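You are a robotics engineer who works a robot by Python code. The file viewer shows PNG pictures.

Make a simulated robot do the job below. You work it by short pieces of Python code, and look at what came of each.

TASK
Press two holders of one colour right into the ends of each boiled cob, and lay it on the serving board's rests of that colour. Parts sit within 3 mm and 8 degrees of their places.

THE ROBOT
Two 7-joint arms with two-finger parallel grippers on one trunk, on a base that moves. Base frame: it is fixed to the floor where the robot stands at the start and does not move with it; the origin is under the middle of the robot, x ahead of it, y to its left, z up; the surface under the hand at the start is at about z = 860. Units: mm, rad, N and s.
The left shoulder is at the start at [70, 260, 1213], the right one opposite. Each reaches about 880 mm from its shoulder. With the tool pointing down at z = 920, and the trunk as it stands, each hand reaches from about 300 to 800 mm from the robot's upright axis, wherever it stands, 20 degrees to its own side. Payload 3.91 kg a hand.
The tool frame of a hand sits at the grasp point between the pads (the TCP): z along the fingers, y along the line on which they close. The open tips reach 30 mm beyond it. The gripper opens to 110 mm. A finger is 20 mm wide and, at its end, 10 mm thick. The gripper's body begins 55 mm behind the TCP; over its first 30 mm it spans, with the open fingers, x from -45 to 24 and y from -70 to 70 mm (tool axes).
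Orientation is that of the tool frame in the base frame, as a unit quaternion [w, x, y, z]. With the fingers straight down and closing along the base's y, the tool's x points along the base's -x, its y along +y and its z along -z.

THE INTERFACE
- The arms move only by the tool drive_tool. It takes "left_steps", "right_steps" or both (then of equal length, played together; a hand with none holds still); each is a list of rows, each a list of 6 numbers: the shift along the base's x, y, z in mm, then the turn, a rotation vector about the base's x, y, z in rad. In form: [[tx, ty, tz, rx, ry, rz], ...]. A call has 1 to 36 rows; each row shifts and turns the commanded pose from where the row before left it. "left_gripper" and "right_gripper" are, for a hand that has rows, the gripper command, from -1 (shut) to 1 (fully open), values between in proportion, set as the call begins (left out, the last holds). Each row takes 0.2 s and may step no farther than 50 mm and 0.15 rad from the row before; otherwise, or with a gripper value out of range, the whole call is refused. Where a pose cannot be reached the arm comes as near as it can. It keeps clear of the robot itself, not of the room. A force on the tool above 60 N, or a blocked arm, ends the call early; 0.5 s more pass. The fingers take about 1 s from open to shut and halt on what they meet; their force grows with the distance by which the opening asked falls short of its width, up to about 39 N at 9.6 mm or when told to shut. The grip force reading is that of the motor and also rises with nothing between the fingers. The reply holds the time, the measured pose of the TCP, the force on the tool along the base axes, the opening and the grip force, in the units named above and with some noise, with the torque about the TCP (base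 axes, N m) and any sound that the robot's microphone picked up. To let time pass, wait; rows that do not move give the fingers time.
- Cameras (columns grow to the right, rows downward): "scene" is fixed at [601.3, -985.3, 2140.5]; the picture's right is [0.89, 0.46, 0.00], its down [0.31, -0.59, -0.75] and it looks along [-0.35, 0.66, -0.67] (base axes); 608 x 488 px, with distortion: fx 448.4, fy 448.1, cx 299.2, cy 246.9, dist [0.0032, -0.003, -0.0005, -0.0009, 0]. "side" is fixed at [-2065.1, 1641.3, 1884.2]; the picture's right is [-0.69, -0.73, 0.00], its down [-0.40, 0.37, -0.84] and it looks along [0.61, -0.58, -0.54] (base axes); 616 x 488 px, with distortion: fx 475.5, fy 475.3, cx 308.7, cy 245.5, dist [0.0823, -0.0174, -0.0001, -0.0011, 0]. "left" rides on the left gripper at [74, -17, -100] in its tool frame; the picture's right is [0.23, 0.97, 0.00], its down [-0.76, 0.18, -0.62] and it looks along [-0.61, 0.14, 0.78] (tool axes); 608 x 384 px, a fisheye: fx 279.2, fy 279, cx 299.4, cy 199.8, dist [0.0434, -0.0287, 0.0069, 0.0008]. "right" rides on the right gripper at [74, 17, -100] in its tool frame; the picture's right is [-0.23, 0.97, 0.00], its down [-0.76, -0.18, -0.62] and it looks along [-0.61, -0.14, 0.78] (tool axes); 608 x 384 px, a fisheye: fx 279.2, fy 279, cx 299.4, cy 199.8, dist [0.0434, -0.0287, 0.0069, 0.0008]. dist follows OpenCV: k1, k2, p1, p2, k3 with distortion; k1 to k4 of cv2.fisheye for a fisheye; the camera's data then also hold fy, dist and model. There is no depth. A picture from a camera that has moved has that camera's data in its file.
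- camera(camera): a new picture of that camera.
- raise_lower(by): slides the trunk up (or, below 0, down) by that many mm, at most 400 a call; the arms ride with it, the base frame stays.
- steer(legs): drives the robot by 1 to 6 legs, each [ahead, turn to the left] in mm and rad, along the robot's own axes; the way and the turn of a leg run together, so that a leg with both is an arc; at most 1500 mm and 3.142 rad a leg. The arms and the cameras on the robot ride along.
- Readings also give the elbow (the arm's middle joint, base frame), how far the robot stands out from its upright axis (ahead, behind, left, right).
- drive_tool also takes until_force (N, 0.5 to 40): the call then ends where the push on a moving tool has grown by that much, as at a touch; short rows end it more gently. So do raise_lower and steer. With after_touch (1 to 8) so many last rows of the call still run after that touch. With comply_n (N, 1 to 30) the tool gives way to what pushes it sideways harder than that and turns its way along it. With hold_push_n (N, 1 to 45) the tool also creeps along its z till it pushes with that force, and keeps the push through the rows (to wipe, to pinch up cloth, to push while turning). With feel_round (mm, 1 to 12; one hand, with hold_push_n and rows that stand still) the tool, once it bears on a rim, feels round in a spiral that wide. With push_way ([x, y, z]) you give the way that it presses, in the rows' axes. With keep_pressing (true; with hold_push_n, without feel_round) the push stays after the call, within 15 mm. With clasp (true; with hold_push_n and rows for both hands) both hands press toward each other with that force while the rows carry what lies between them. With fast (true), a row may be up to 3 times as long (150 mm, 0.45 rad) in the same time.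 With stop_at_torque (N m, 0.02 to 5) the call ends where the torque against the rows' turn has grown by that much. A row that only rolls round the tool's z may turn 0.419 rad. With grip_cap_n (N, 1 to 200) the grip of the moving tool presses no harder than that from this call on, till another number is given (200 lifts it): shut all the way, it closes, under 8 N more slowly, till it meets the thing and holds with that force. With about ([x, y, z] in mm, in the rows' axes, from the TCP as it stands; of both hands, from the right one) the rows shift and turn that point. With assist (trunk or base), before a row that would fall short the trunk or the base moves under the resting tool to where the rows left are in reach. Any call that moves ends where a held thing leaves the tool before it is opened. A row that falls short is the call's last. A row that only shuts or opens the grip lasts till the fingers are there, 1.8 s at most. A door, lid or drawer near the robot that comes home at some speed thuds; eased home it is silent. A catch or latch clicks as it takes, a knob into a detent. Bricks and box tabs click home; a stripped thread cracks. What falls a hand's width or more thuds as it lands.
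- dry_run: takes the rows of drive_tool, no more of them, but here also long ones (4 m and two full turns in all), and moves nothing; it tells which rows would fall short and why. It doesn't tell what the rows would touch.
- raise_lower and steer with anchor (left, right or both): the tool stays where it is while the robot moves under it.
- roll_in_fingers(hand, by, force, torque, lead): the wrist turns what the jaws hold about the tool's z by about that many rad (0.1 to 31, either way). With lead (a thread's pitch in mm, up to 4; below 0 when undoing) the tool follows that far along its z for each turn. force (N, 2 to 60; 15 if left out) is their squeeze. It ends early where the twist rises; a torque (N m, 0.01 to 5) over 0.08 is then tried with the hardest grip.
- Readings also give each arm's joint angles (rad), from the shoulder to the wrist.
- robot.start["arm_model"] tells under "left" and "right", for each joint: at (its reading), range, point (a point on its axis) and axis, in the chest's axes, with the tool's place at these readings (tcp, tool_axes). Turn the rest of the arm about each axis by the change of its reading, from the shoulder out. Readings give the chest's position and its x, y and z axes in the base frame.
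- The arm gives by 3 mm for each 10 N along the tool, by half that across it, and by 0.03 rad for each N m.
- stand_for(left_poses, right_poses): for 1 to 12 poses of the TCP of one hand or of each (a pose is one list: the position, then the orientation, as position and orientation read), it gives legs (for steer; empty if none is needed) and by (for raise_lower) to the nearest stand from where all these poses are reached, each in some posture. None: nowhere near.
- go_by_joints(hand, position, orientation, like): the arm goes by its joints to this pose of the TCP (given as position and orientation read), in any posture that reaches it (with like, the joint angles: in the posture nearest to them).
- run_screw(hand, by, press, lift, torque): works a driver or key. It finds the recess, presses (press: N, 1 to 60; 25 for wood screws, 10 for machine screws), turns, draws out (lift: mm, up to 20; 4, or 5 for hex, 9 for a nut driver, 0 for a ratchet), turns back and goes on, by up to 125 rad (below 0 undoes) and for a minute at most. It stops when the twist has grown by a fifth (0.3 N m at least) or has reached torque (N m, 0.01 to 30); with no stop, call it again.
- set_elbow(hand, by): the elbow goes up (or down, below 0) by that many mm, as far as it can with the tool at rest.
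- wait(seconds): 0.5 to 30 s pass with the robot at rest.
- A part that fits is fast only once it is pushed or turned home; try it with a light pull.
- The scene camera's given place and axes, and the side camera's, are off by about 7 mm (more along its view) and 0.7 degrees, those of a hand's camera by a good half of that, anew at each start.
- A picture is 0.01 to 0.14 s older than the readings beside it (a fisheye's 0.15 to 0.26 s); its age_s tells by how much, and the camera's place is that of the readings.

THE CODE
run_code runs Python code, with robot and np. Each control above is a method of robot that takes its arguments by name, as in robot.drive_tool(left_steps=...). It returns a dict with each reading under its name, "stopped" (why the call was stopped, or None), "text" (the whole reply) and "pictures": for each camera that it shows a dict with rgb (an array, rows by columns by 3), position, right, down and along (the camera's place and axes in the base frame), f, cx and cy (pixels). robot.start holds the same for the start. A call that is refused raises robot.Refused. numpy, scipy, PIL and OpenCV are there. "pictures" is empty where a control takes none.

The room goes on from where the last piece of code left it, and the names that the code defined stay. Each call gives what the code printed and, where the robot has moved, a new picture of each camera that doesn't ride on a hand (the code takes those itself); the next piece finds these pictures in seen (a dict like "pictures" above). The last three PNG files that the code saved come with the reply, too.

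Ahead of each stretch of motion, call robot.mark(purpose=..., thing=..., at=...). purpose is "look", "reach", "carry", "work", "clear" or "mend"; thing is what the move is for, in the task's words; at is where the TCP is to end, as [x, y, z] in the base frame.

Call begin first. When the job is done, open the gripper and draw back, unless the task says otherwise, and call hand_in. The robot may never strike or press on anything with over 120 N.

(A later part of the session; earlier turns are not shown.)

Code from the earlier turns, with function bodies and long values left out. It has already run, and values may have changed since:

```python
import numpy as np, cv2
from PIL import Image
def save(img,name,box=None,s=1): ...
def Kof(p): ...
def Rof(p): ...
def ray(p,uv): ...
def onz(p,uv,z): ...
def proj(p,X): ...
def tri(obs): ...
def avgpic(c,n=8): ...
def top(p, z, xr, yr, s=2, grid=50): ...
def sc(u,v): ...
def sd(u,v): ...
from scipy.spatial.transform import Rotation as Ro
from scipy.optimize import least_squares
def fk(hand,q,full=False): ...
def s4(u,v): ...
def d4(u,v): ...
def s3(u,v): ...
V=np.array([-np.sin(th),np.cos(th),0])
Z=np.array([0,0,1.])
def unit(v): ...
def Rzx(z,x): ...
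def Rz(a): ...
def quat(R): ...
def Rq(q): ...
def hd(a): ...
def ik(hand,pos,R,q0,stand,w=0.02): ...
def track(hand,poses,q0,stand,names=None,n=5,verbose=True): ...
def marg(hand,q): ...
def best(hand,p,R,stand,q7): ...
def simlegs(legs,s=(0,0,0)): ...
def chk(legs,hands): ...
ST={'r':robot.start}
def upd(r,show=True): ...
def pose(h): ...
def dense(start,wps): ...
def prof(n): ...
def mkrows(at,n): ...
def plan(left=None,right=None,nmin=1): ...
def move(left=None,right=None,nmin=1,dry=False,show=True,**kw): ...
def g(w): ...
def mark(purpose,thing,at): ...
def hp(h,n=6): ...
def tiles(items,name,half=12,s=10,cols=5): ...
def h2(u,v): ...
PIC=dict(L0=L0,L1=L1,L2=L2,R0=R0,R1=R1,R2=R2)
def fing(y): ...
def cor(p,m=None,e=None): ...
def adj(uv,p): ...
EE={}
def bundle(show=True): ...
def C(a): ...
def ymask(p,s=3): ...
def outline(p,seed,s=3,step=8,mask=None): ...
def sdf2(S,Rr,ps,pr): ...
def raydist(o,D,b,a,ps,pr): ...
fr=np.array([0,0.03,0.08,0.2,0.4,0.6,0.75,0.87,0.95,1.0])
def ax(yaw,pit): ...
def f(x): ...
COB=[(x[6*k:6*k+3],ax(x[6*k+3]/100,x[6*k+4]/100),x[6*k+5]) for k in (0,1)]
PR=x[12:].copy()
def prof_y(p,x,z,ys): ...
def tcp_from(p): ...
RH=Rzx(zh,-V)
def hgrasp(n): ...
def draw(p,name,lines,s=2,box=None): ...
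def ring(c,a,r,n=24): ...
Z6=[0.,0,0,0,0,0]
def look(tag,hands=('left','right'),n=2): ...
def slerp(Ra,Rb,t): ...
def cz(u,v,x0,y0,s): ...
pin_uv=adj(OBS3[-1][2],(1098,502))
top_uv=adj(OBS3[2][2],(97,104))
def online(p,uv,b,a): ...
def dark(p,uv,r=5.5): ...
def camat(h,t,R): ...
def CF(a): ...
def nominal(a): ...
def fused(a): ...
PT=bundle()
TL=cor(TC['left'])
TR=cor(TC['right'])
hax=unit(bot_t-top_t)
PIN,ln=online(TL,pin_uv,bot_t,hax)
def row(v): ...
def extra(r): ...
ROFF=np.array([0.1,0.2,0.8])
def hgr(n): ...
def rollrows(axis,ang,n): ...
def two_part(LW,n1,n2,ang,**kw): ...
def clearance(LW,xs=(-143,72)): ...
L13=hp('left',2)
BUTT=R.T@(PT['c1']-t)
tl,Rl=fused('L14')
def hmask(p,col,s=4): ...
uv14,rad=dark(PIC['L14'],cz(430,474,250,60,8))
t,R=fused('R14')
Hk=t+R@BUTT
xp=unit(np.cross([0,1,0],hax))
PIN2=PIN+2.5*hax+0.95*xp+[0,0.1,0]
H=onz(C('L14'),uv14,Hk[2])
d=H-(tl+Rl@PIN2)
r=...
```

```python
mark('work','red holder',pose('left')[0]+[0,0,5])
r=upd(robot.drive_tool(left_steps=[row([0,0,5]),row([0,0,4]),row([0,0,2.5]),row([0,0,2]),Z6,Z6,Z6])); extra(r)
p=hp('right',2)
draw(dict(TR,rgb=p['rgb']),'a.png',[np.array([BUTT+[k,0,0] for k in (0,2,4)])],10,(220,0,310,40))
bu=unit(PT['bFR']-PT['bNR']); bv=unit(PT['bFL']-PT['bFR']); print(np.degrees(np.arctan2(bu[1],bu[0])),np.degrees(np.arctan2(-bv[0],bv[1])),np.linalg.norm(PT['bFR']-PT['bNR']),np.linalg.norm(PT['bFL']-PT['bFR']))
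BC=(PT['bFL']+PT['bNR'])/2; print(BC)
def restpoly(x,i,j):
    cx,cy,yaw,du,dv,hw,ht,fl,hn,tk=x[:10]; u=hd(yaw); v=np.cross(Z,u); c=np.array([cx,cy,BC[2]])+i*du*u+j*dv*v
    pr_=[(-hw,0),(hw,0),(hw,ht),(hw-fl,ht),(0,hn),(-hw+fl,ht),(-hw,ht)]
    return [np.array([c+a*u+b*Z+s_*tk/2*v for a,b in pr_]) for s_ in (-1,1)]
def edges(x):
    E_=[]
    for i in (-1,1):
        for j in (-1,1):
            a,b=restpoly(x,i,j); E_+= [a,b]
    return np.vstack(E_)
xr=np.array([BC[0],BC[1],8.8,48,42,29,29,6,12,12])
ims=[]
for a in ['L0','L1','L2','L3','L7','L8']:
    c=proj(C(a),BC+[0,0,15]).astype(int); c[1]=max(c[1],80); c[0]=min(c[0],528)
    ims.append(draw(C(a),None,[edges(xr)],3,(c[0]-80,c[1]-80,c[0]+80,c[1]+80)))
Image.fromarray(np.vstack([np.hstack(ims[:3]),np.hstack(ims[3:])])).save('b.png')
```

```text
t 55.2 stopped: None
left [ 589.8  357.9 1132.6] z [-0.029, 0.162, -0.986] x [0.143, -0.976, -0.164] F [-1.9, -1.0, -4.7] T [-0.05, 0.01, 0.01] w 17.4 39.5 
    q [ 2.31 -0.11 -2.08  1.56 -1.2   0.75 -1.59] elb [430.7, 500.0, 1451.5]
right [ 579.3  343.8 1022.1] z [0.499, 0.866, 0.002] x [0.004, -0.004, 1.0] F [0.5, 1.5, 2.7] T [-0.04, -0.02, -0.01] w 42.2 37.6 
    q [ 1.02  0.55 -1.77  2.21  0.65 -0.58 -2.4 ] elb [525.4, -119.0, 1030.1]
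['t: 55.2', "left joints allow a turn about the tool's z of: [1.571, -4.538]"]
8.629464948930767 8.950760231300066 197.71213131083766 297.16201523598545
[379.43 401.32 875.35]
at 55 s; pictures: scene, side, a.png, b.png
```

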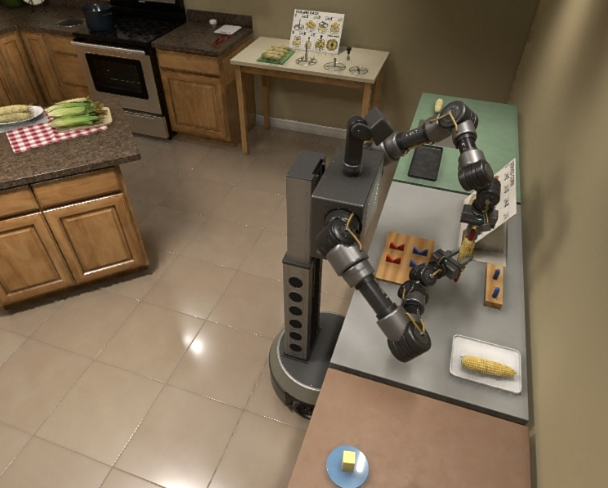

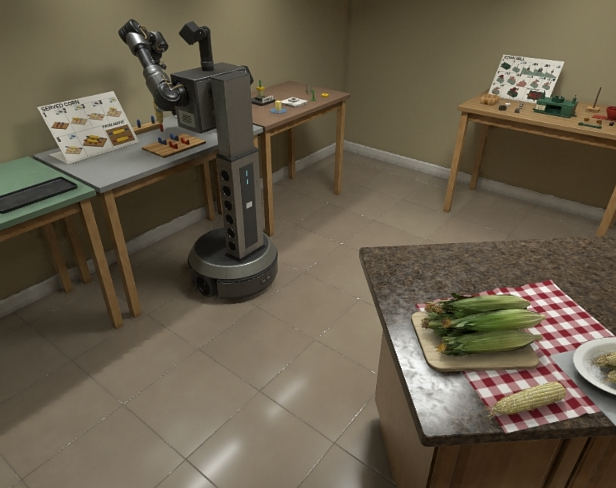

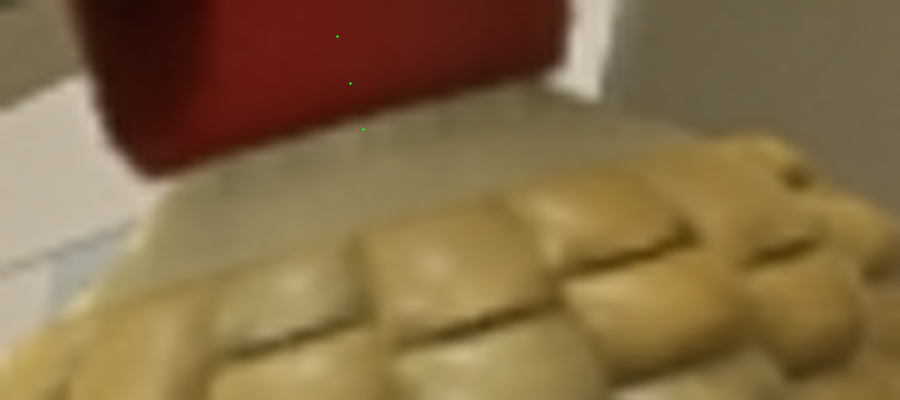

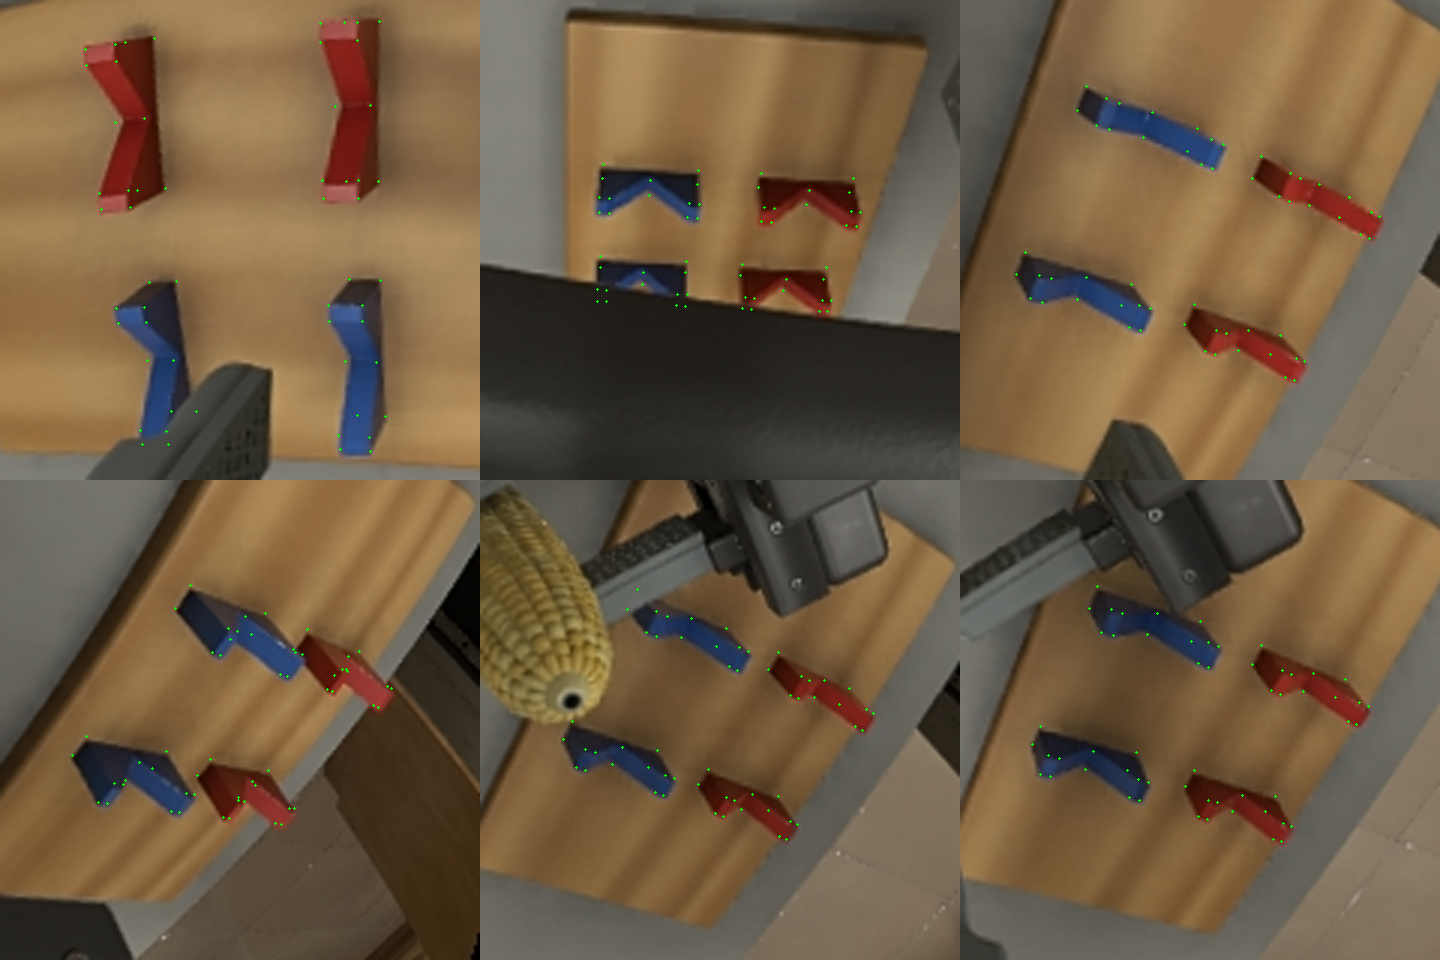

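```python
from scipy.ndimage import map_coordinates, distance_transform_edt as edt
def restmask(p,s=4):
    im=cv2.resize(p['rgb'],None,fx=s,fy=s,interpolation=cv2.INTER_CUBIC).astype(float); r_,g_,b_=im[...,0],im[...,1],im[...,2]
    core=(((r_-g_)/(r_+g_+6)>0.3)|((b_-r_)/(b_+r_+6)>-0.08)&(g_<0.9*b_+3)&(r_<75)|((r_>1.45*g_)&(b_>0.8*g_)))
    wood=g_-b_
    loc=cv2.dilate(cv2.GaussianBlur(wood,(0,0),3),np.ones((25,25)))
    return (cv2.dilate(core.astype(np.uint8),np.ones((9,9)))>0)&(wood<0.5*loc)|core
def samples(x):
    out=[];ids=[]
    for i in (-1,1):
        for j in (-1,1):
            a,b=restpoly(x,i,j); t=np.linspace(0.15,0.85,4)[:,None]
            for k in range(7):
                for p,q in [(a[k],a[(k+1)%7]),(b[k],b[(k+1)%7]),(a[k],b[k])]: out.append(p+(q-p)*t)
    return np.vstack(out)
def silsel(p,x,s=6):
    m=np.zeros((384*s,608*s),np.uint8)
    for i in (-1,1):
        for j in (-1,1):
            a,b=[(proj(p,q)+.5)*s-.5 for q in restpoly(x,i,j)]
            for poly in [a,b]+[np.array([a[k],a[(k+1)%7],b[(k+1)%7],b[k]]) for k in range(7)]: cv2.fillPoly(m,[np.round(poly).astype(np.int32)],1)
    d=cv2.distanceTransform(m,cv2.DIST_L2,3); uv=(proj(p,samples(x))+.5)*s-.5
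    return map_coordinates(d,[uv[:,1],uv[:,0]],order=1,cval=9)<2
def sdt(m): 
    m=m.astype(np.uint8); return (cv2.distanceTransform(1-m,cv2.DIST_L2,5)-cv2.distanceTransform(m,cv2.DIST_L2,5))/4
views=['L0','L1','L2','L3','L7','L8']; DT={a:sdt(restmask(PIC[a])) for a in views}; CC={a:C(a) for a in views}
for it in range(2):
    SEL={a:silsel(CC[a],xr) for a in views}
    def f(x):
        S=samples(x); r=[]
        for a in views:
            uv=(proj(CC[a],S[SEL[a]])+.5)*4-.5; r.append(map_coordinates(DT[a],[uv[:,1],uv[:,0]],order=1,output=float))
        return np.concatenate(r)
    s=least_squares(f,xr,loss='cauchy',f_scale=0.5,max_nfev=20); xr=s.x
    print(xr,np.median(np.abs(s.fun)))
# card
def c9(u,v): return cz(u,v,265,205,9)
o=C('L0')['position']; n_=np.cross(V,np.array([710,548.7,1128])-PT['card'])
def oncard(uv): d=ray(C('L0'),uv); return (o+d*((PT['card']-o)@n_)/(d@n_))@V
q={k:oncard(c9(*uv)) for k,uv in dict(bR=(128,318),bL=(957,360),hR=(178,319),hL=(908,357),tip=(321,324),butt=(777,350),r1=(434,331),r2=(668,343)).items()}
sc_=300/(q['bL']-q['bR']); c=(q['r1']+q['r2'])/2
print({k:round((v-c)*sc_,1) for k,v in q.items()})
```

```text
[378.94 402.22   8.77  47.83  41.87  29.36  32.49   5.43   9.53  11.15] 0.5674896415092101
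[378.91 402.18   8.78  47.76  41.89  29.36  32.41   5.11   9.47  11.2 ] 0.5525877778298542
{'bR': np.float64(-149.8), 'bL': np.float64(150.2), 'hR': np.float64(-132.3), 'hL': np.float64(131.5), 'tip': np.float64(-82.1), 'butt': np.float64(82.2), 'r1': np.float64(-42.1), 'r2': np.float64(42.1)}
at 55 s; pictures: none, as the robot has not moved
```

```python
BU=hd(xr[2]); BV=np.cross(Z,BU); BCc=np.array([xr[0],xr[1],914.5])
REST={'red':BCc-xr[3]*BU,'blue':BCc+xr[3]*BU}
CEN=np.array([-12.5,0.1,19.8])
hover=np.array([700,433,1125.])
mark('clear','red holder',hover)
upd(robot.drive_tool(left_steps=[Z6],left_gripper=g(36)),False)
pl,Rl=pose('left')
LW=[(pl+42*V,None,2),(hover,RH,1.2)]
print(clearance(LW,(-143,119)))
move(left=LW,nmin=7)
pr,Rr=pose('right')
for tau in [0.1,0.2,0.3,0.4]:
    RP=Rzx(-Z-tau*BU,BV); pP=REST['red']-RP@CEN
    RW=[((525,365,1035),slerp(Rr,RP,0.4)),(pP+[35,-5,70],slerp(Rr,RP,0.92)),(pP+[0,0,25],RP,1.5),(pP,RP)]
    print(tau,pP); move(right=RW,dry=True)
```

```text
[11, 29, 45, 49, 48, 56, 67]
t 58.5 stopped: None
left [ 699.9  433.2 1127. ] z [-0.022, 0.164, -0.986] x [0.145, -0.976, -0.165] F [0.3, -0.5, -0.1] T [0.0, -0.01, -0.02] w 36.4 0.1 
    q [ 2.19 -0.2  -2.44  1.07 -1.18  0.93 -2.03] elb [460.1, 475.7, 1404.8]
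right [ 578.1  342.9 1020.2] z [0.5, 0.866, -0.003] x [0.004, 0.001, 1.0] F [-0.1, 0.7, -1.9] T [-0.08, 0.0, 0.02] w 42.2 38.5 
    q [ 1.02  0.56 -1.77  2.21  0.65 -0.58 -2.4 ] elb [523.9, -118.0, 1028.7]
0.1 [331.64 407.53 934.21]
rows 15 every row is in reach
0.2 [333.54 407.82 933.94]
rows 16 every row is in reach
0.3 [335.32 408.1  933.49]
rows 16 every row is in reach
0.4 [336.97 408.35 932.92]
rows 16 every row is in reach
at 59 s; pictures: scene, side
```

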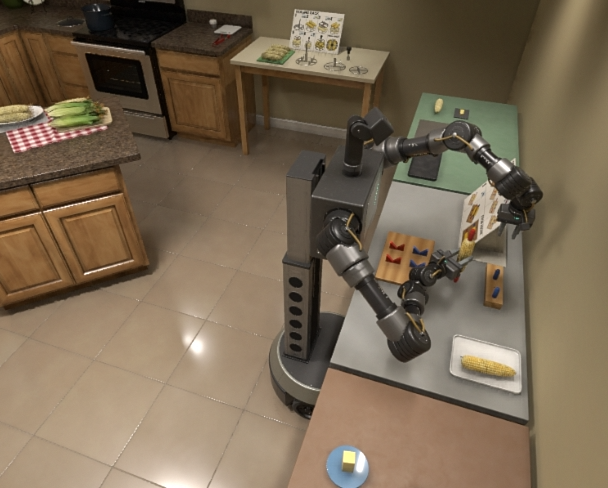

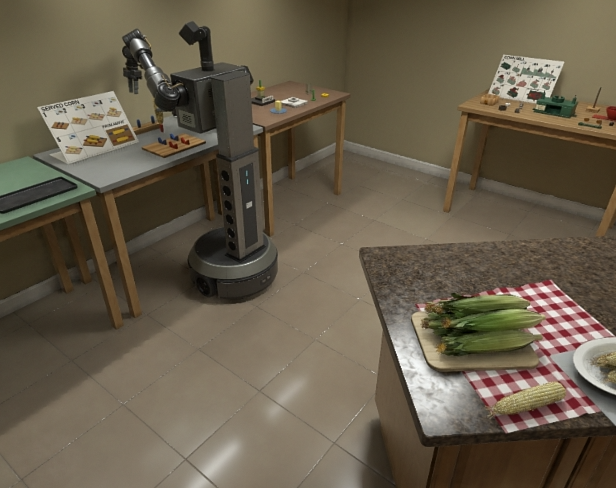

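```python
def lowpts(RW):
    a=plan(None,RW); p2,R2_=pose('right'); out=[]
    for v in a['right_steps']:
        p2=p2+v[:3]; R2_=Ro.from_rotvec(v[3:]).as_matrix()@R2_
        out.append((p2+R2_@[-143,0,20]).round().tolist())
    return out
RP=Ro.from_rotvec(BU*0.015).as_matrix()@Rzx(-Z-0.22*BU,BV); pP=REST['red']-RP@CEN-ROFF
print((RP@(BUTT-[-96.8,-0.4,18.9]))/169)
RW=[((528,365,1045),slerp(Rr,RP,0.4)),(pP+[35,-5,70],slerp(Rr,RP,0.92)),(pP+[0,0,18],RP,1.5)]
lp=lowpts(RW); print(lp); assert all(q[2]>925 or q[0]>520 for q in lp)
mark('carry','cob with red holders',pP)
move(right=RW)
look('17',n=1); nominal('R17'); nominal('L17')
draw(C('R17'),'a.png',[edges(xr)],2); 
draw(C('L17'),'b.png',[edges(xr)],2);
```

```text
[-0.15  0.99  0.  ]
[[584.0, 355.0, 880.0], [575.0, 345.0, 886.0], [561.0, 331.0, 894.0], [546.0, 318.0, 903.0], [531.0, 305.0, 912.0], [515.0, 293.0, 921.0], [495.0, 284.0, 929.0], [471.0, 276.0, 938.0], [445.0, 271.0, 945.0], [420.0, 267.0, 952.0], [397.0, 265.0, 959.0], [380.0, 264.0, 965.0], [365.0, 265.0, 952.0], [355.0, 265.0, 937.0], [351.0, 266.0, 930.0]]
Traceback (most recent call last):
  File "code48", line 11, in <module>
    lp=lowpts(RW); print(lp); assert all(q[2]>925 or q[0]>520 for q in lp)
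                                     ~~~^^^^^^^^^^^^^^^^^^^^^^^^^^^^^^^^^^
AssertionError
at 59 s; pictures: none, as the robot has not moved
```

```python
RW=[((528,365,1057),slerp(Rr,RP,0.4)),(pP+[35,-5,70],slerp(Rr,RP,0.92)),(pP+[0,0,18],RP,1.8)]
lp=lowpts(RW); assert all(q[2]>925 or q[0]>520 for q in lp)
mark('carry','cob with red holders',pP)
move(right=RW)
look('17',n=1); nominal('R17'); nominal('L17')
draw(C('R17'),'a.png',[edges(xr)],2); 
draw(C('L17'),'b.png',[edges(xr)],2);
```

```text
t 62.9 stopped: None
left [ 699.7  434.2 1124.8] z [-0.022, 0.164, -0.986] x [0.145, -0.976, -0.165] F [0.4, -0.6, -0.1] T [-0.04, -0.01, -0.03] w 36.4 0.0 
    q [ 2.2  -0.2  -2.44  1.07 -1.18  0.93 -2.03] elb [459.4, 478.3, 1404.1]
right [335.7 406.3 951. ] z [-0.214, -0.021, -0.977] x [-0.156, 0.988, 0.013] F [0.6, -0.4, -2.0] T [0.0, 0.0, 0.01] w 42.2 37.6 
    q [ 1.76 -0.37 -1.73  1.91 -1.14  0.25 -0.84] elb [526.5, 225.2, 1271.5]
left reading [ 699.7  434.1 1124.8] from cam [ 700.56  435.54 1126.76] F [ 0.1  0.1 -0.5] T [0.05, 0.0, -0.03] w 36.4 spread [0. 0. 0.] [0. 0. 0.]
right reading [335.9 406.2 951.2] from cam [336.53 406.91 951.5 ] F [ 0.3  0.  -1.7] T [0.01, 0.01, 0.03] w 42.1 spread [0. 0. 0.] [0. 0. 0.]
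at 63 s; pictures: scene, side, a.png, b.png
```

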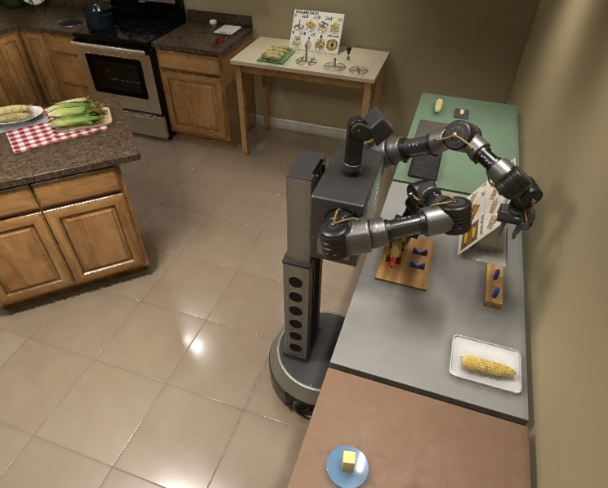

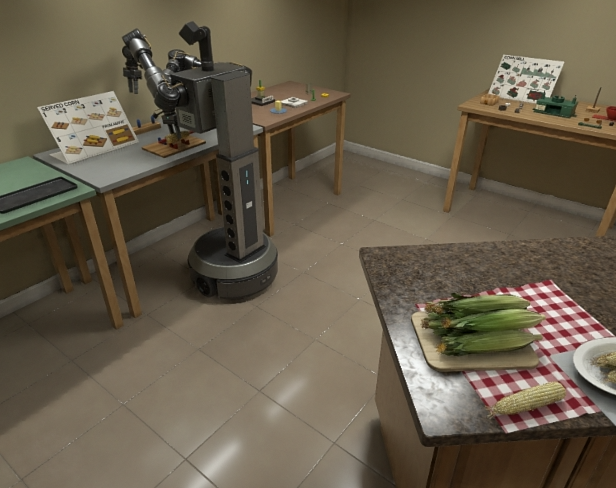

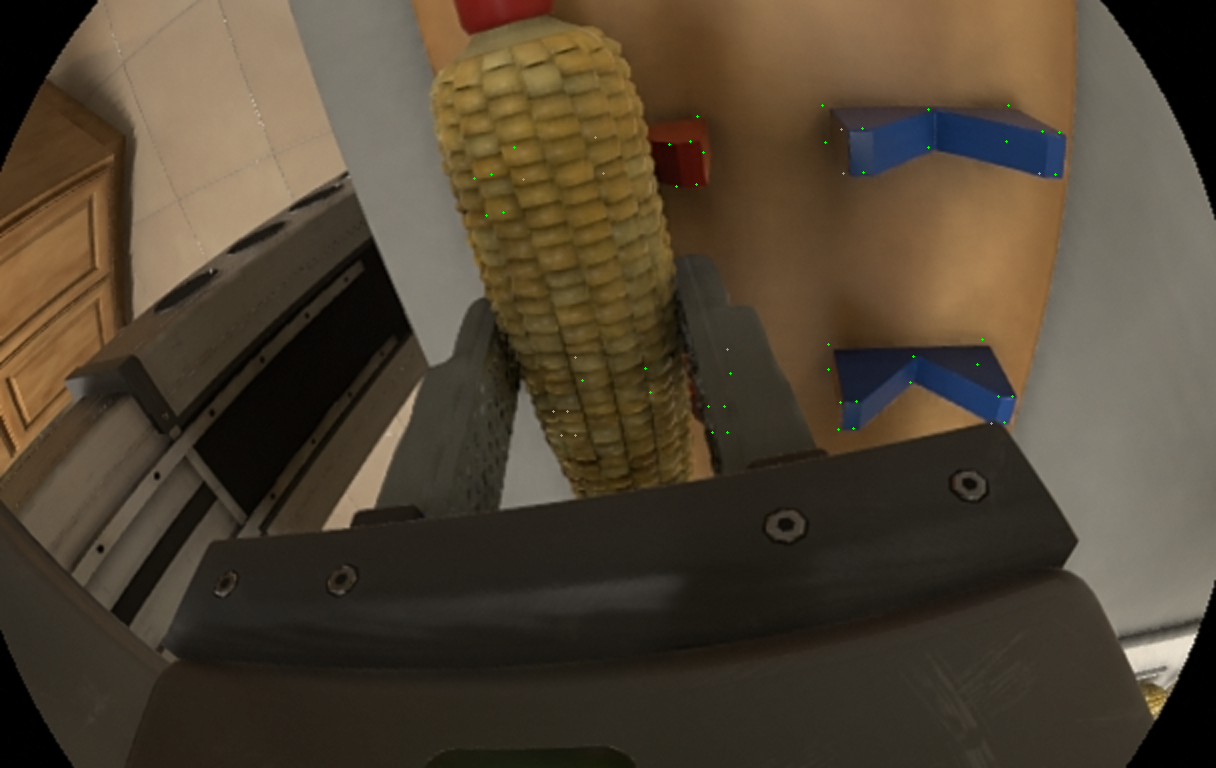

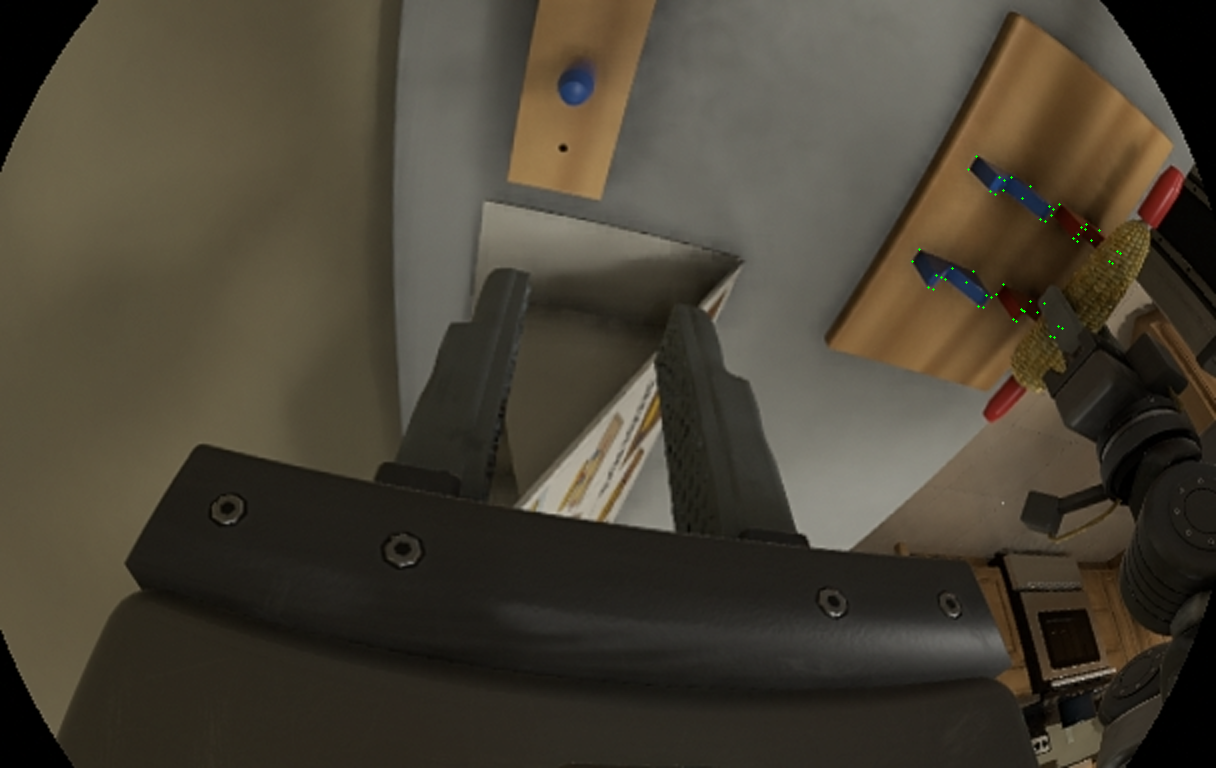

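```python
def corner(x,i,j,s_,k): return restpoly(x,i,j)[0 if s_<0 else 1][k]
CP=[((1,1,1,0),h2(831,109)),((1,1,1,1),h2(1015,108)),((1,1,1,2),h2(1065,135)),((1,1,-1,2),h2(1062,178)),((1,1,-1,6),h2(850,176)),((1,1,1,6),h2(849,131)),((1,1,1,4),h2(936,112)),((1,1,-1,4),h2(935,150)),
((1,-1,1,0),h2(834,349)),((1,-1,1,1),h2(989,346)),((1,-1,-1,2),h2(1012,423)),((1,-1,-1,6),h2(844,431)),((1,-1,-1,4),h2(916,386)),((1,-1,1,4),h2(919,359)),((-1,1,1,1),h2(707,119)),((-1,1,-1,2),h2(706,186))]
tiles([(PIC['R17'],uv,str(k)) for k,uv in CP],'a.png',half=10,s=10,cols=6)
t,R=fused('R17'); axc=unit(BUTT-[-96.8,-0.4,18.9])
draw(C('L17'),'b.png',[edges(xr),np.vstack([ring(t+R@(CEN+axc*k),R@axc,r_) for k,r_ in [(-131,6.5),(-85,8),(85,8),(131,6.5)]])],6,(445,65,605,220));
```

```text
at 63 s; pictures: a.png, b.png
```

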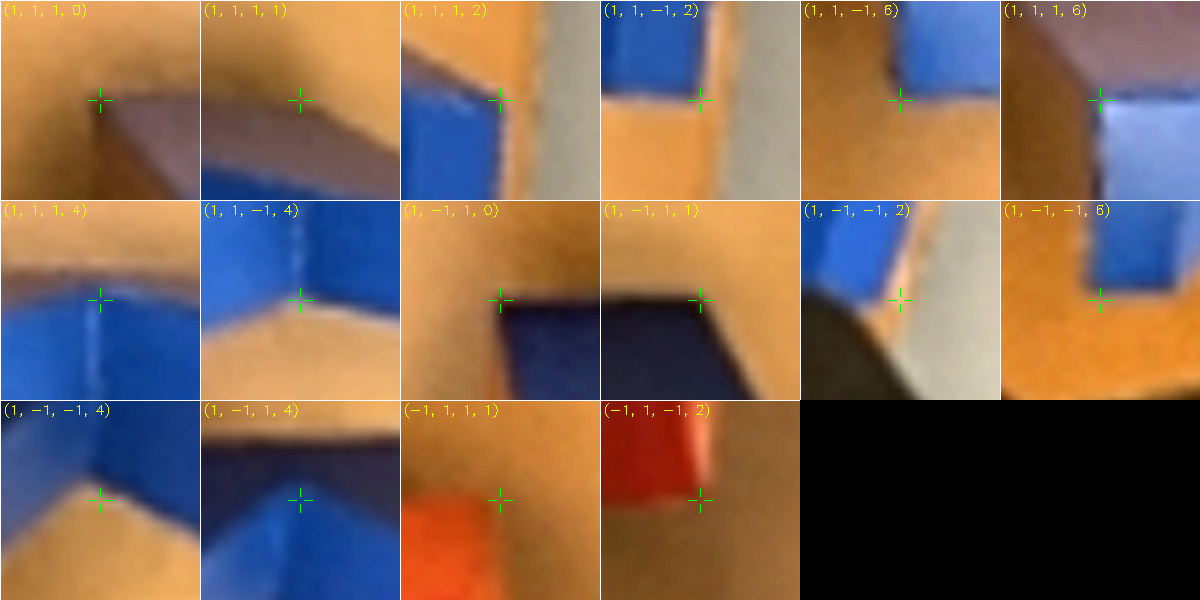

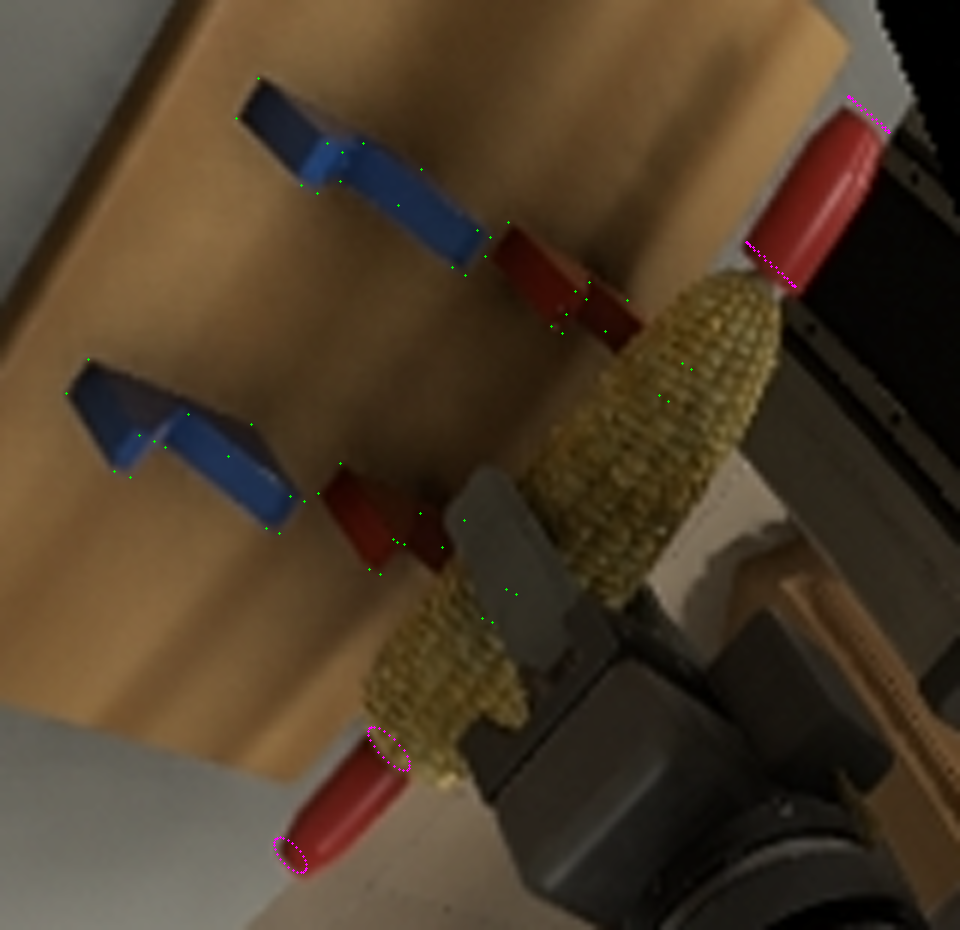

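```python
pk=[(92,100),None,(503,100),(702,98),(893,100),(1097,97),(95,286),(298,298),(495,301),(702,296),None,(1086,294),(87,481),(298,480),(495,496),(702,497)]
def pnp_rests(a,obs,free=True):
    def f(y):
        x=xr.copy(); x[3:10]+=y[6:13]; p=cor(PIC[a],None,y[:6])
        return np.concatenate([(proj(p,corner(x,*k))-uv)/0.5 for k,uv in obs]+[y[:6]/[2,2,1.5,.004,.004,.004],y[6:]/(np.array([.3,.3,1,1.5,1,1,1]) if free else 0.01)])
    s=least_squares(f,np.zeros(13),x_scale='jac'); print('pose',s.x[:3],s.x[3:6]*1000,'dims',xr[3:10]+s.x[6:],'rms',0.5*np.sqrt(np.mean(s.fun[:2*len(obs)]**2)))
    EE[a]=s.x[:6]; return s.x[6:]
dd=pnp_rests('R17',[(k,adj(uv,p)) for (k,uv),p in zip(CP,pk) if p]); xr[3:10]+=dd
CEN=np.array([-12.0,0.1,19.8])
t,R=fused('R17'); c=t+R@CEN; e=c-REST['red']; ca=R@axc
print('off u,v,z',e@BU,e@BV,e[2],'axis u,z',ca@BU,ca[2])
```

```text
pose [-1.76  0.35 -1.28] [1.08 3.53 2.05] dims [47.88 41.98 29.87 30.33  5.11  6.6  11.52] rms 0.3210287992783906
off u,v,z 0.3631943398847709 -0.22886030133259325 16.514601387378775 axis u,z -0.0029398267870488545 0.004526599330238019
at 63 s; pictures: none, as the robot has not moved
```

```python
r=upd(robot.drive_tool(right_steps=[row(-0.4*BU-4*Z),row([0,0,-5]),row([0,0,-4]),row([0,0,-2.5])]+[row([0,0,-1.2])]*6,until_force=2.5)); extra(r)
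look('18',n=1); nominal('R18'); nominal('L18')
draw(C('R18'),'a.png',[edges(xr)],2); 
t,R=fused('R18'); print(t+R@CEN)
draw(C('L18'),'b.png',[edges(xr),np.vstack([ring(t+R@(CEN+axc*k),R@axc,r_) for k,r_ in [(-130,6.5),(-84,8),(84,8),(130,6.5)]])],6,(445,65,605,220));
```

```text
t 65.7 stopped: stopped in row 9 (right hand): the force on the tool changed by as much as was asked; the commanded pose now lies on the row's line, as far along as the tool got
left [ 699.6  434.1 1124.8] z [-0.022, 0.164, -0.986] x [0.145, -0.976, -0.165] F [-0.4, 0.0, -0.5] T [0.03, 0.04, 0.03] w 36.4 0.1 
    q [ 2.2  -0.2  -2.44  1.07 -1.18  0.93 -2.03] elb [459.4, 478.3, 1404.1]
right [334.5 407.6 931.6] z [-0.214, -0.018, -0.977] x [-0.156, 0.988, 0.016] F [-0.7, -0.9, -2.7] T [-0.02, -0.01, 0.02] w 42.1 38.0 
    q [ 1.73 -0.38 -1.77  1.9  -1.13  0.21 -0.86] elb [524.6, 228.0, 1259.7]
['t: 65.7', "right joints allow a turn about the tool's z of: [3.84, -2.094]", "stopped in row 9 (right hand): the force on the tool changed by as much as was asked; the commanded pose now lies on the row's line, as far along as the tool got"]
left reading [ 699.7  434.1 1124.8] from cam [ 700.46  435.55 1126.87] F [ 1.1  0.4 -0.5] T [-0.02, 0.0, 0.01] w 36.4 spread [0. 0. 0.] [0. 0. 0.]
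right reading [334.6 407.6 931.7] from cam [335.39 406.85 933.1 ] F [-0.4  0.8 -1.8] T [0.0, 0.01, 0.04] w 42.1 spread [0. 0. 0.] [0. 0. 0.]
[332.88 394.99 913.32]
at 66 s; pictures: scene, side, a.png, b.png
```

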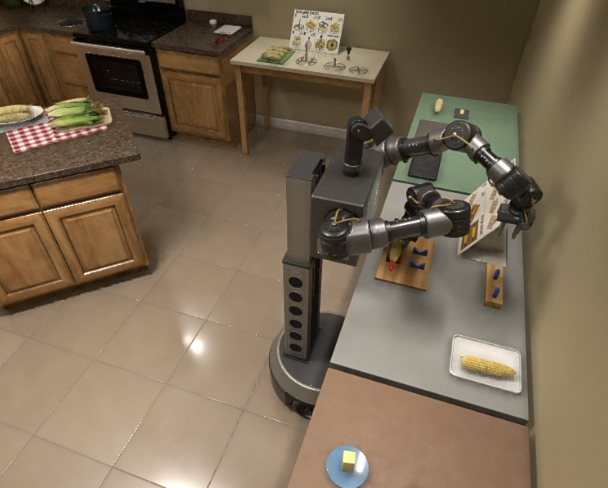

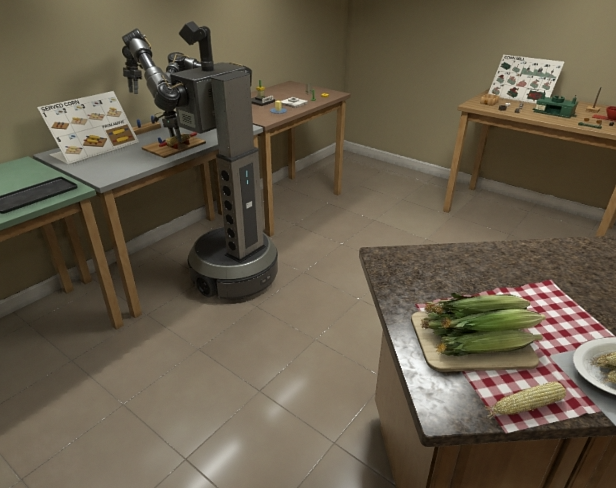

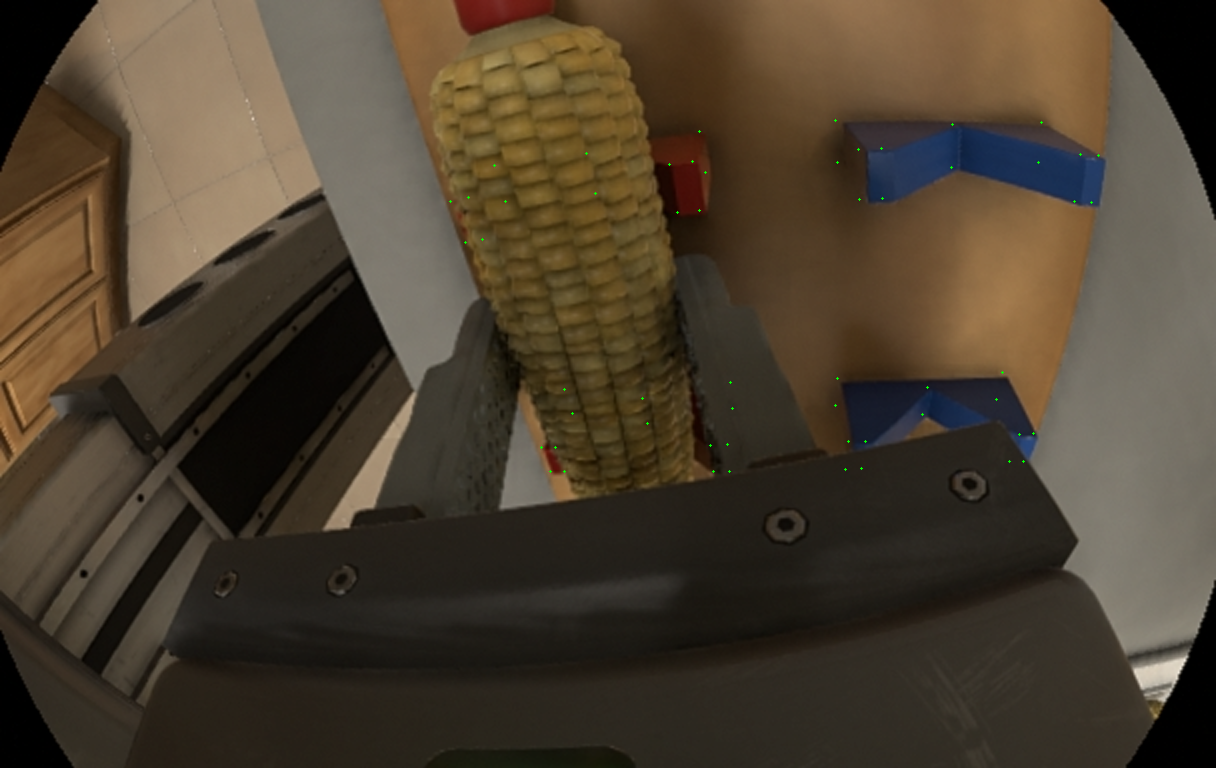

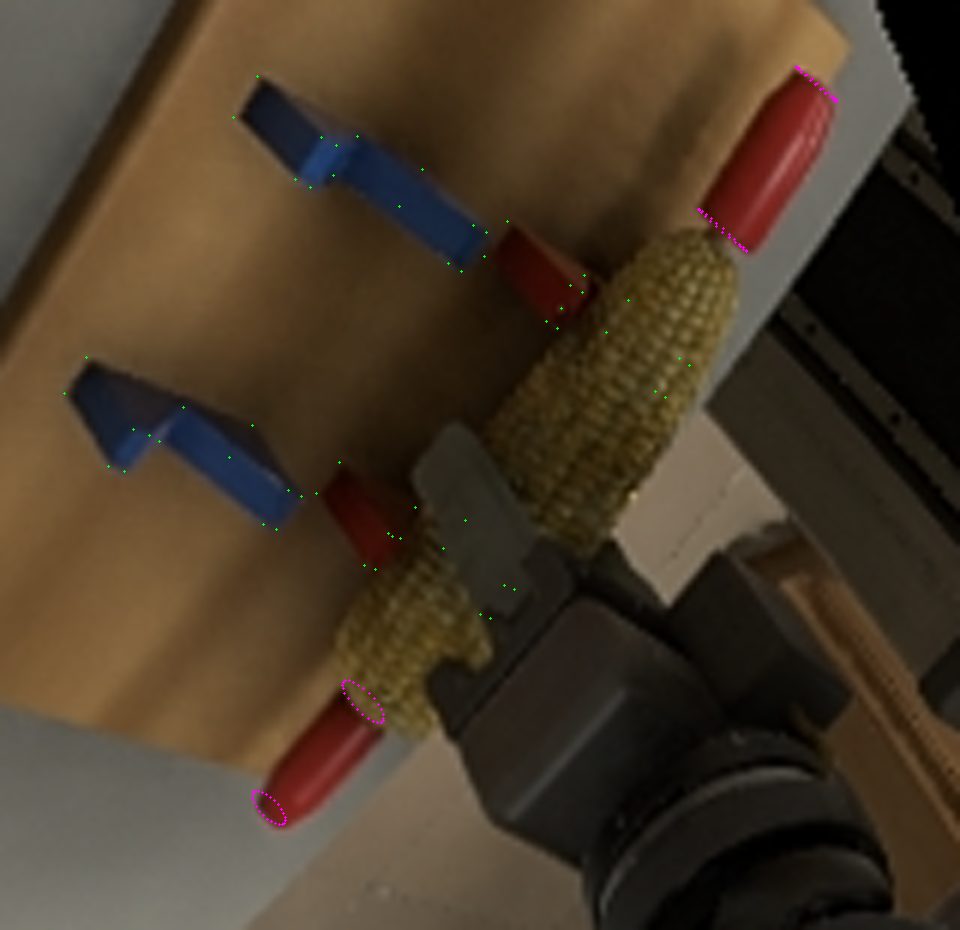

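```python
pr,Rr=pose('right')
mark('clear','cob with red holders',pr-75*Rr[:,2])
r=upd(robot.drive_tool(right_steps=[row([0,0,-0.6]),Z6,Z6],right_gripper=g(61))); extra(r)
look('19',n=1); nominal('R19'); nominal('L19')
draw(C('R19'),'a.png',[],2); 
draw(C('L19'),'b.png',[edges(xr),np.vstack([ring(REST['red']-2.5*Z+BV*k,BV,r_) for k,r_ in [(-130,6.5),(-84,8),(84,8),(130,6.5)]])],6,(445,65,605,220));
```

```text
t 67.2 stopped: None
left [ 699.6  434.  1124.8] z [-0.022, 0.164, -0.986] x [0.145, -0.976, -0.165] F [-1.2, -0.3, -0.5] T [0.02, -0.02, -0.02] w 36.4 0.0 
    q [ 2.2  -0.2  -2.44  1.07 -1.18  0.93 -2.03] elb [459.4, 478.3, 1404.1]
right [334.8 407.7 931.5] z [-0.214, -0.018, -0.977] x [-0.156, 0.988, 0.016] F [-0.5, 0.6, -0.6] T [0.0, -0.04, 0.02] w 60.9 0.0 
    q [ 1.73 -0.38 -1.77  1.9  -1.13  0.21 -0.86] elb [523.3, 227.5, 1258.2]
['t: 67.2', "right joints allow a turn about the tool's z of: [3.84, -2.094]"]
left reading [ 699.7  434.  1124.8] from cam [ 700.46  435.45 1126.77] F [ 0.1 -0.3  0.9] T [0.01, 0.01, 0.02] w 36.4 spread [0. 0. 0.] [0. 0. 0.]
right reading [334.8 407.7 931.5] from cam [335.68 406.95 933.  ] F [-0.7  0.   0.6] T [0.01, 0.0, -0.04] w 60.9 spread [0. 0. 0.] [0. 0. 0.]
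at 68 s; pictures: scene, side, a.png, b.png
```

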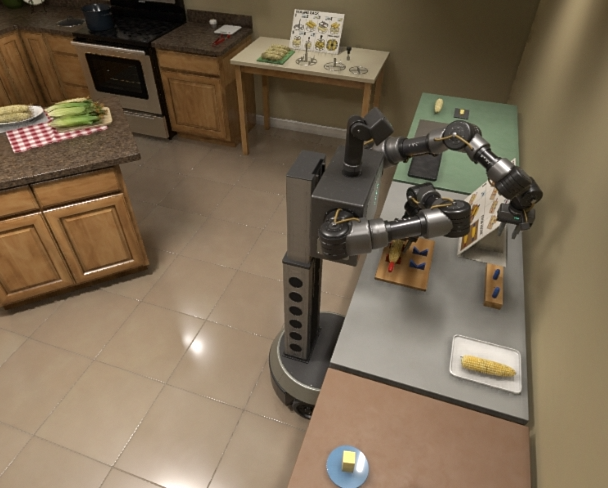

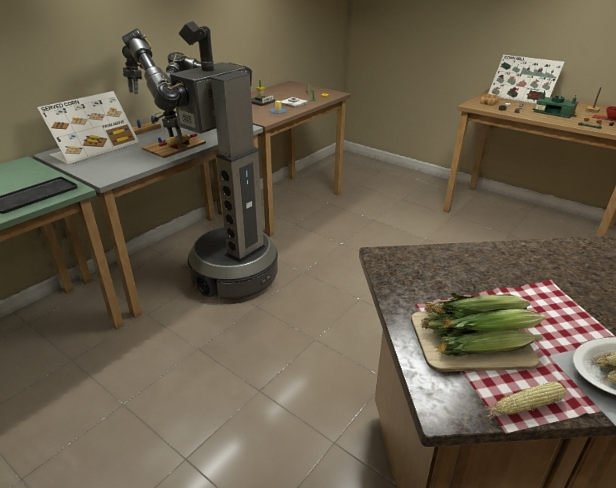

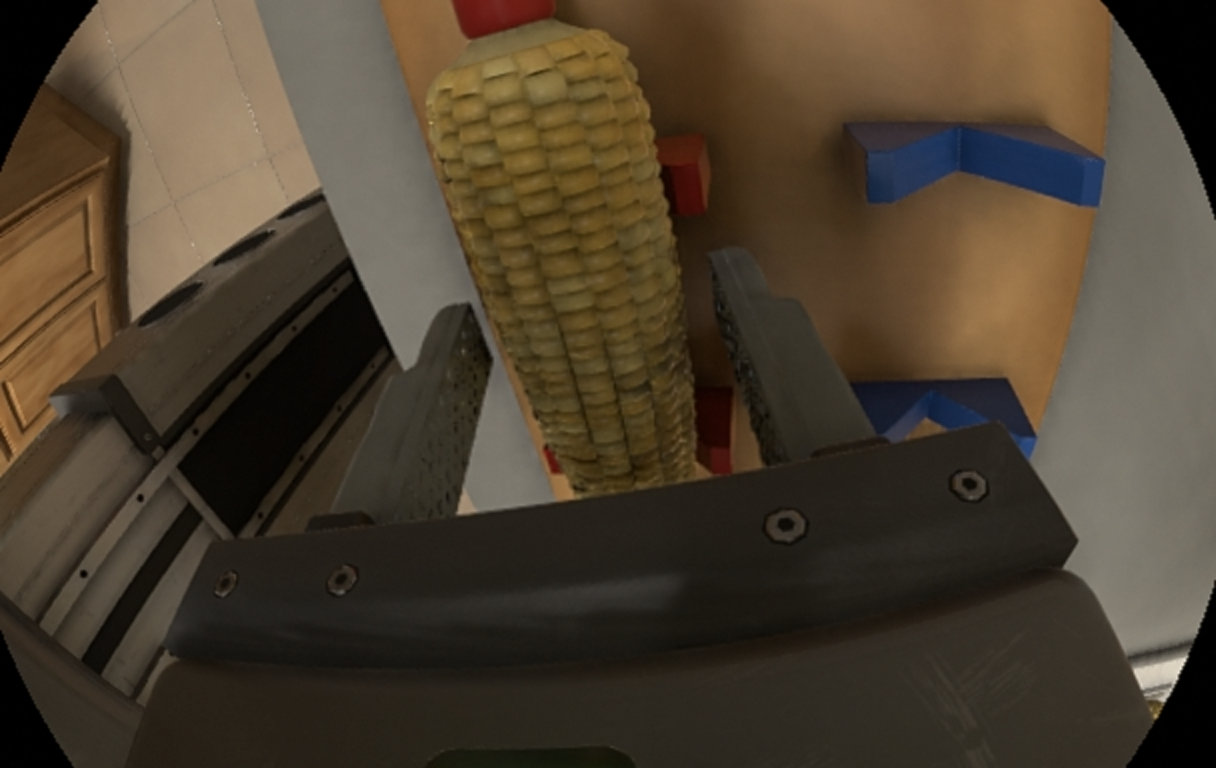

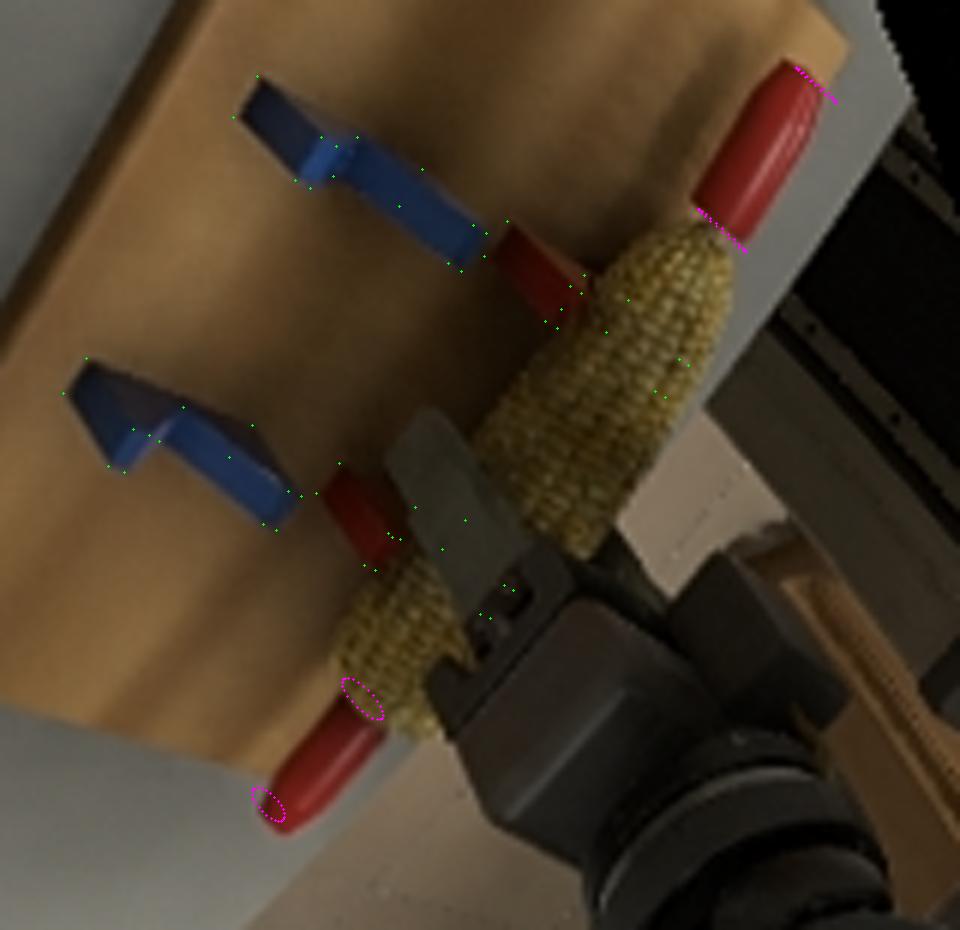

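```python
data=[]
for a in ['R2','R3','R6']:
    p=C(a); c=outline(p,proj(p,(725,10,885)),step=8); data.append((p['position'],ray(p,c)))
def f(y): return np.concatenate([raydist(o,D,y[:3],ax(y[3]/100,y[4]/100),fr*161,PR) for o,D in data]+[[(y[2]-886.3)*3,(y[4]-0.7)*3]])
s=least_squares(f,np.r_[COB[1][0],20,0.7],loss='cauchy',f_scale=0.6,max_nfev=15); print(s.x)
a2=ax(s.x[3]/100,0); gc2=s.x[:3]+a2*70; gc2[2]=885.8
zt2=unit(-Z+0.1*np.cross(Z,a2)); RG2=Rzx(zt2,-a2); pG2=gc2-19*zt2-ROFF; print(gc2,pG2)
pr,Rr=pose('right')
stand=(107.7,256.8,np.radians(8.85),1213)
m,qg=best('right',pG2+[0,0,70],RG2,stand,2.4); print(qg)
q0=np.array(ST['r']['right_joint angles']); q0=ik('right',pr-70*Rr[:,2],Rr,q0,stand)[0]
for t in np.linspace(0,1,9):
    a_,b_,pts=fk('right',q0*(1-t)+qg*t,True); W=lambda v:(Rz(stand[2])@v+[stand[0],stand[1],1213]).round()
    print(W(a_),b_[:,2],'cam',W(a_+b_@[80,17,-100]),'j5',W(pts[4]))
Rm=lambda a:Rzx(-Z,hd(a))
RW=[(pr-60*Rr[:,2],None,1.6),((470,330,1020),Rm(10)),((640,170,1015),Rm(-80)),(pG2+[0,0,60],RG2)]
print(len(plan(None,RW)['right_steps']))
```

```text
[691.75   3.27 886.8   19.84   0.73]
[760.38  17.07 885.8 ] [760.65  15.02 903.91]
[ 1.88  0.59 -2.15  1.34 -1.17  0.42  2.29]
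[ 350.  409. 1000.] [-0.21  0.01 -0.98] cam [ 375.  492. 1095.] j5 [ 389.  393. 1260.]
[ 419.  399. 1000.] [-0.19  0.05 -0.98] cam [ 486.  463. 1090.] j5 [ 448.  377. 1261.]
[488. 377. 999.] [-0.16  0.07 -0.98] cam [ 581.  401. 1086.] j5 [ 507.  352. 1261.]
[554. 343. 998.] [-0.13  0.09 -0.99] cam [ 647.  317. 1085.] j5 [ 563.  316. 1260.]
[614. 297. 997.] [-0.1   0.11 -0.99] cam [ 681.  228. 1084.] j5 [ 615.  270. 1259.]
[667. 239. 994.] [-0.07  0.11 -0.99] cam [ 689.  149. 1083.] j5 [ 660.  215. 1255.]
[711. 172. 989.] [-0.04  0.11 -0.99] cam [ 683.   87. 1082.] j5 [ 697.  152. 1251.]
[742.  96. 982.] [-0.02  0.11 -0.99] cam [ 677.   42. 1080.] j5 [ 724.   83. 1244.]
[761.  15. 974.] [-0.   0.1 -1. ] cam [ 681.    6. 1075.] j5 [ 741.    9. 1236.]
37
at 68 s; pictures: none, as the robot has not moved
```

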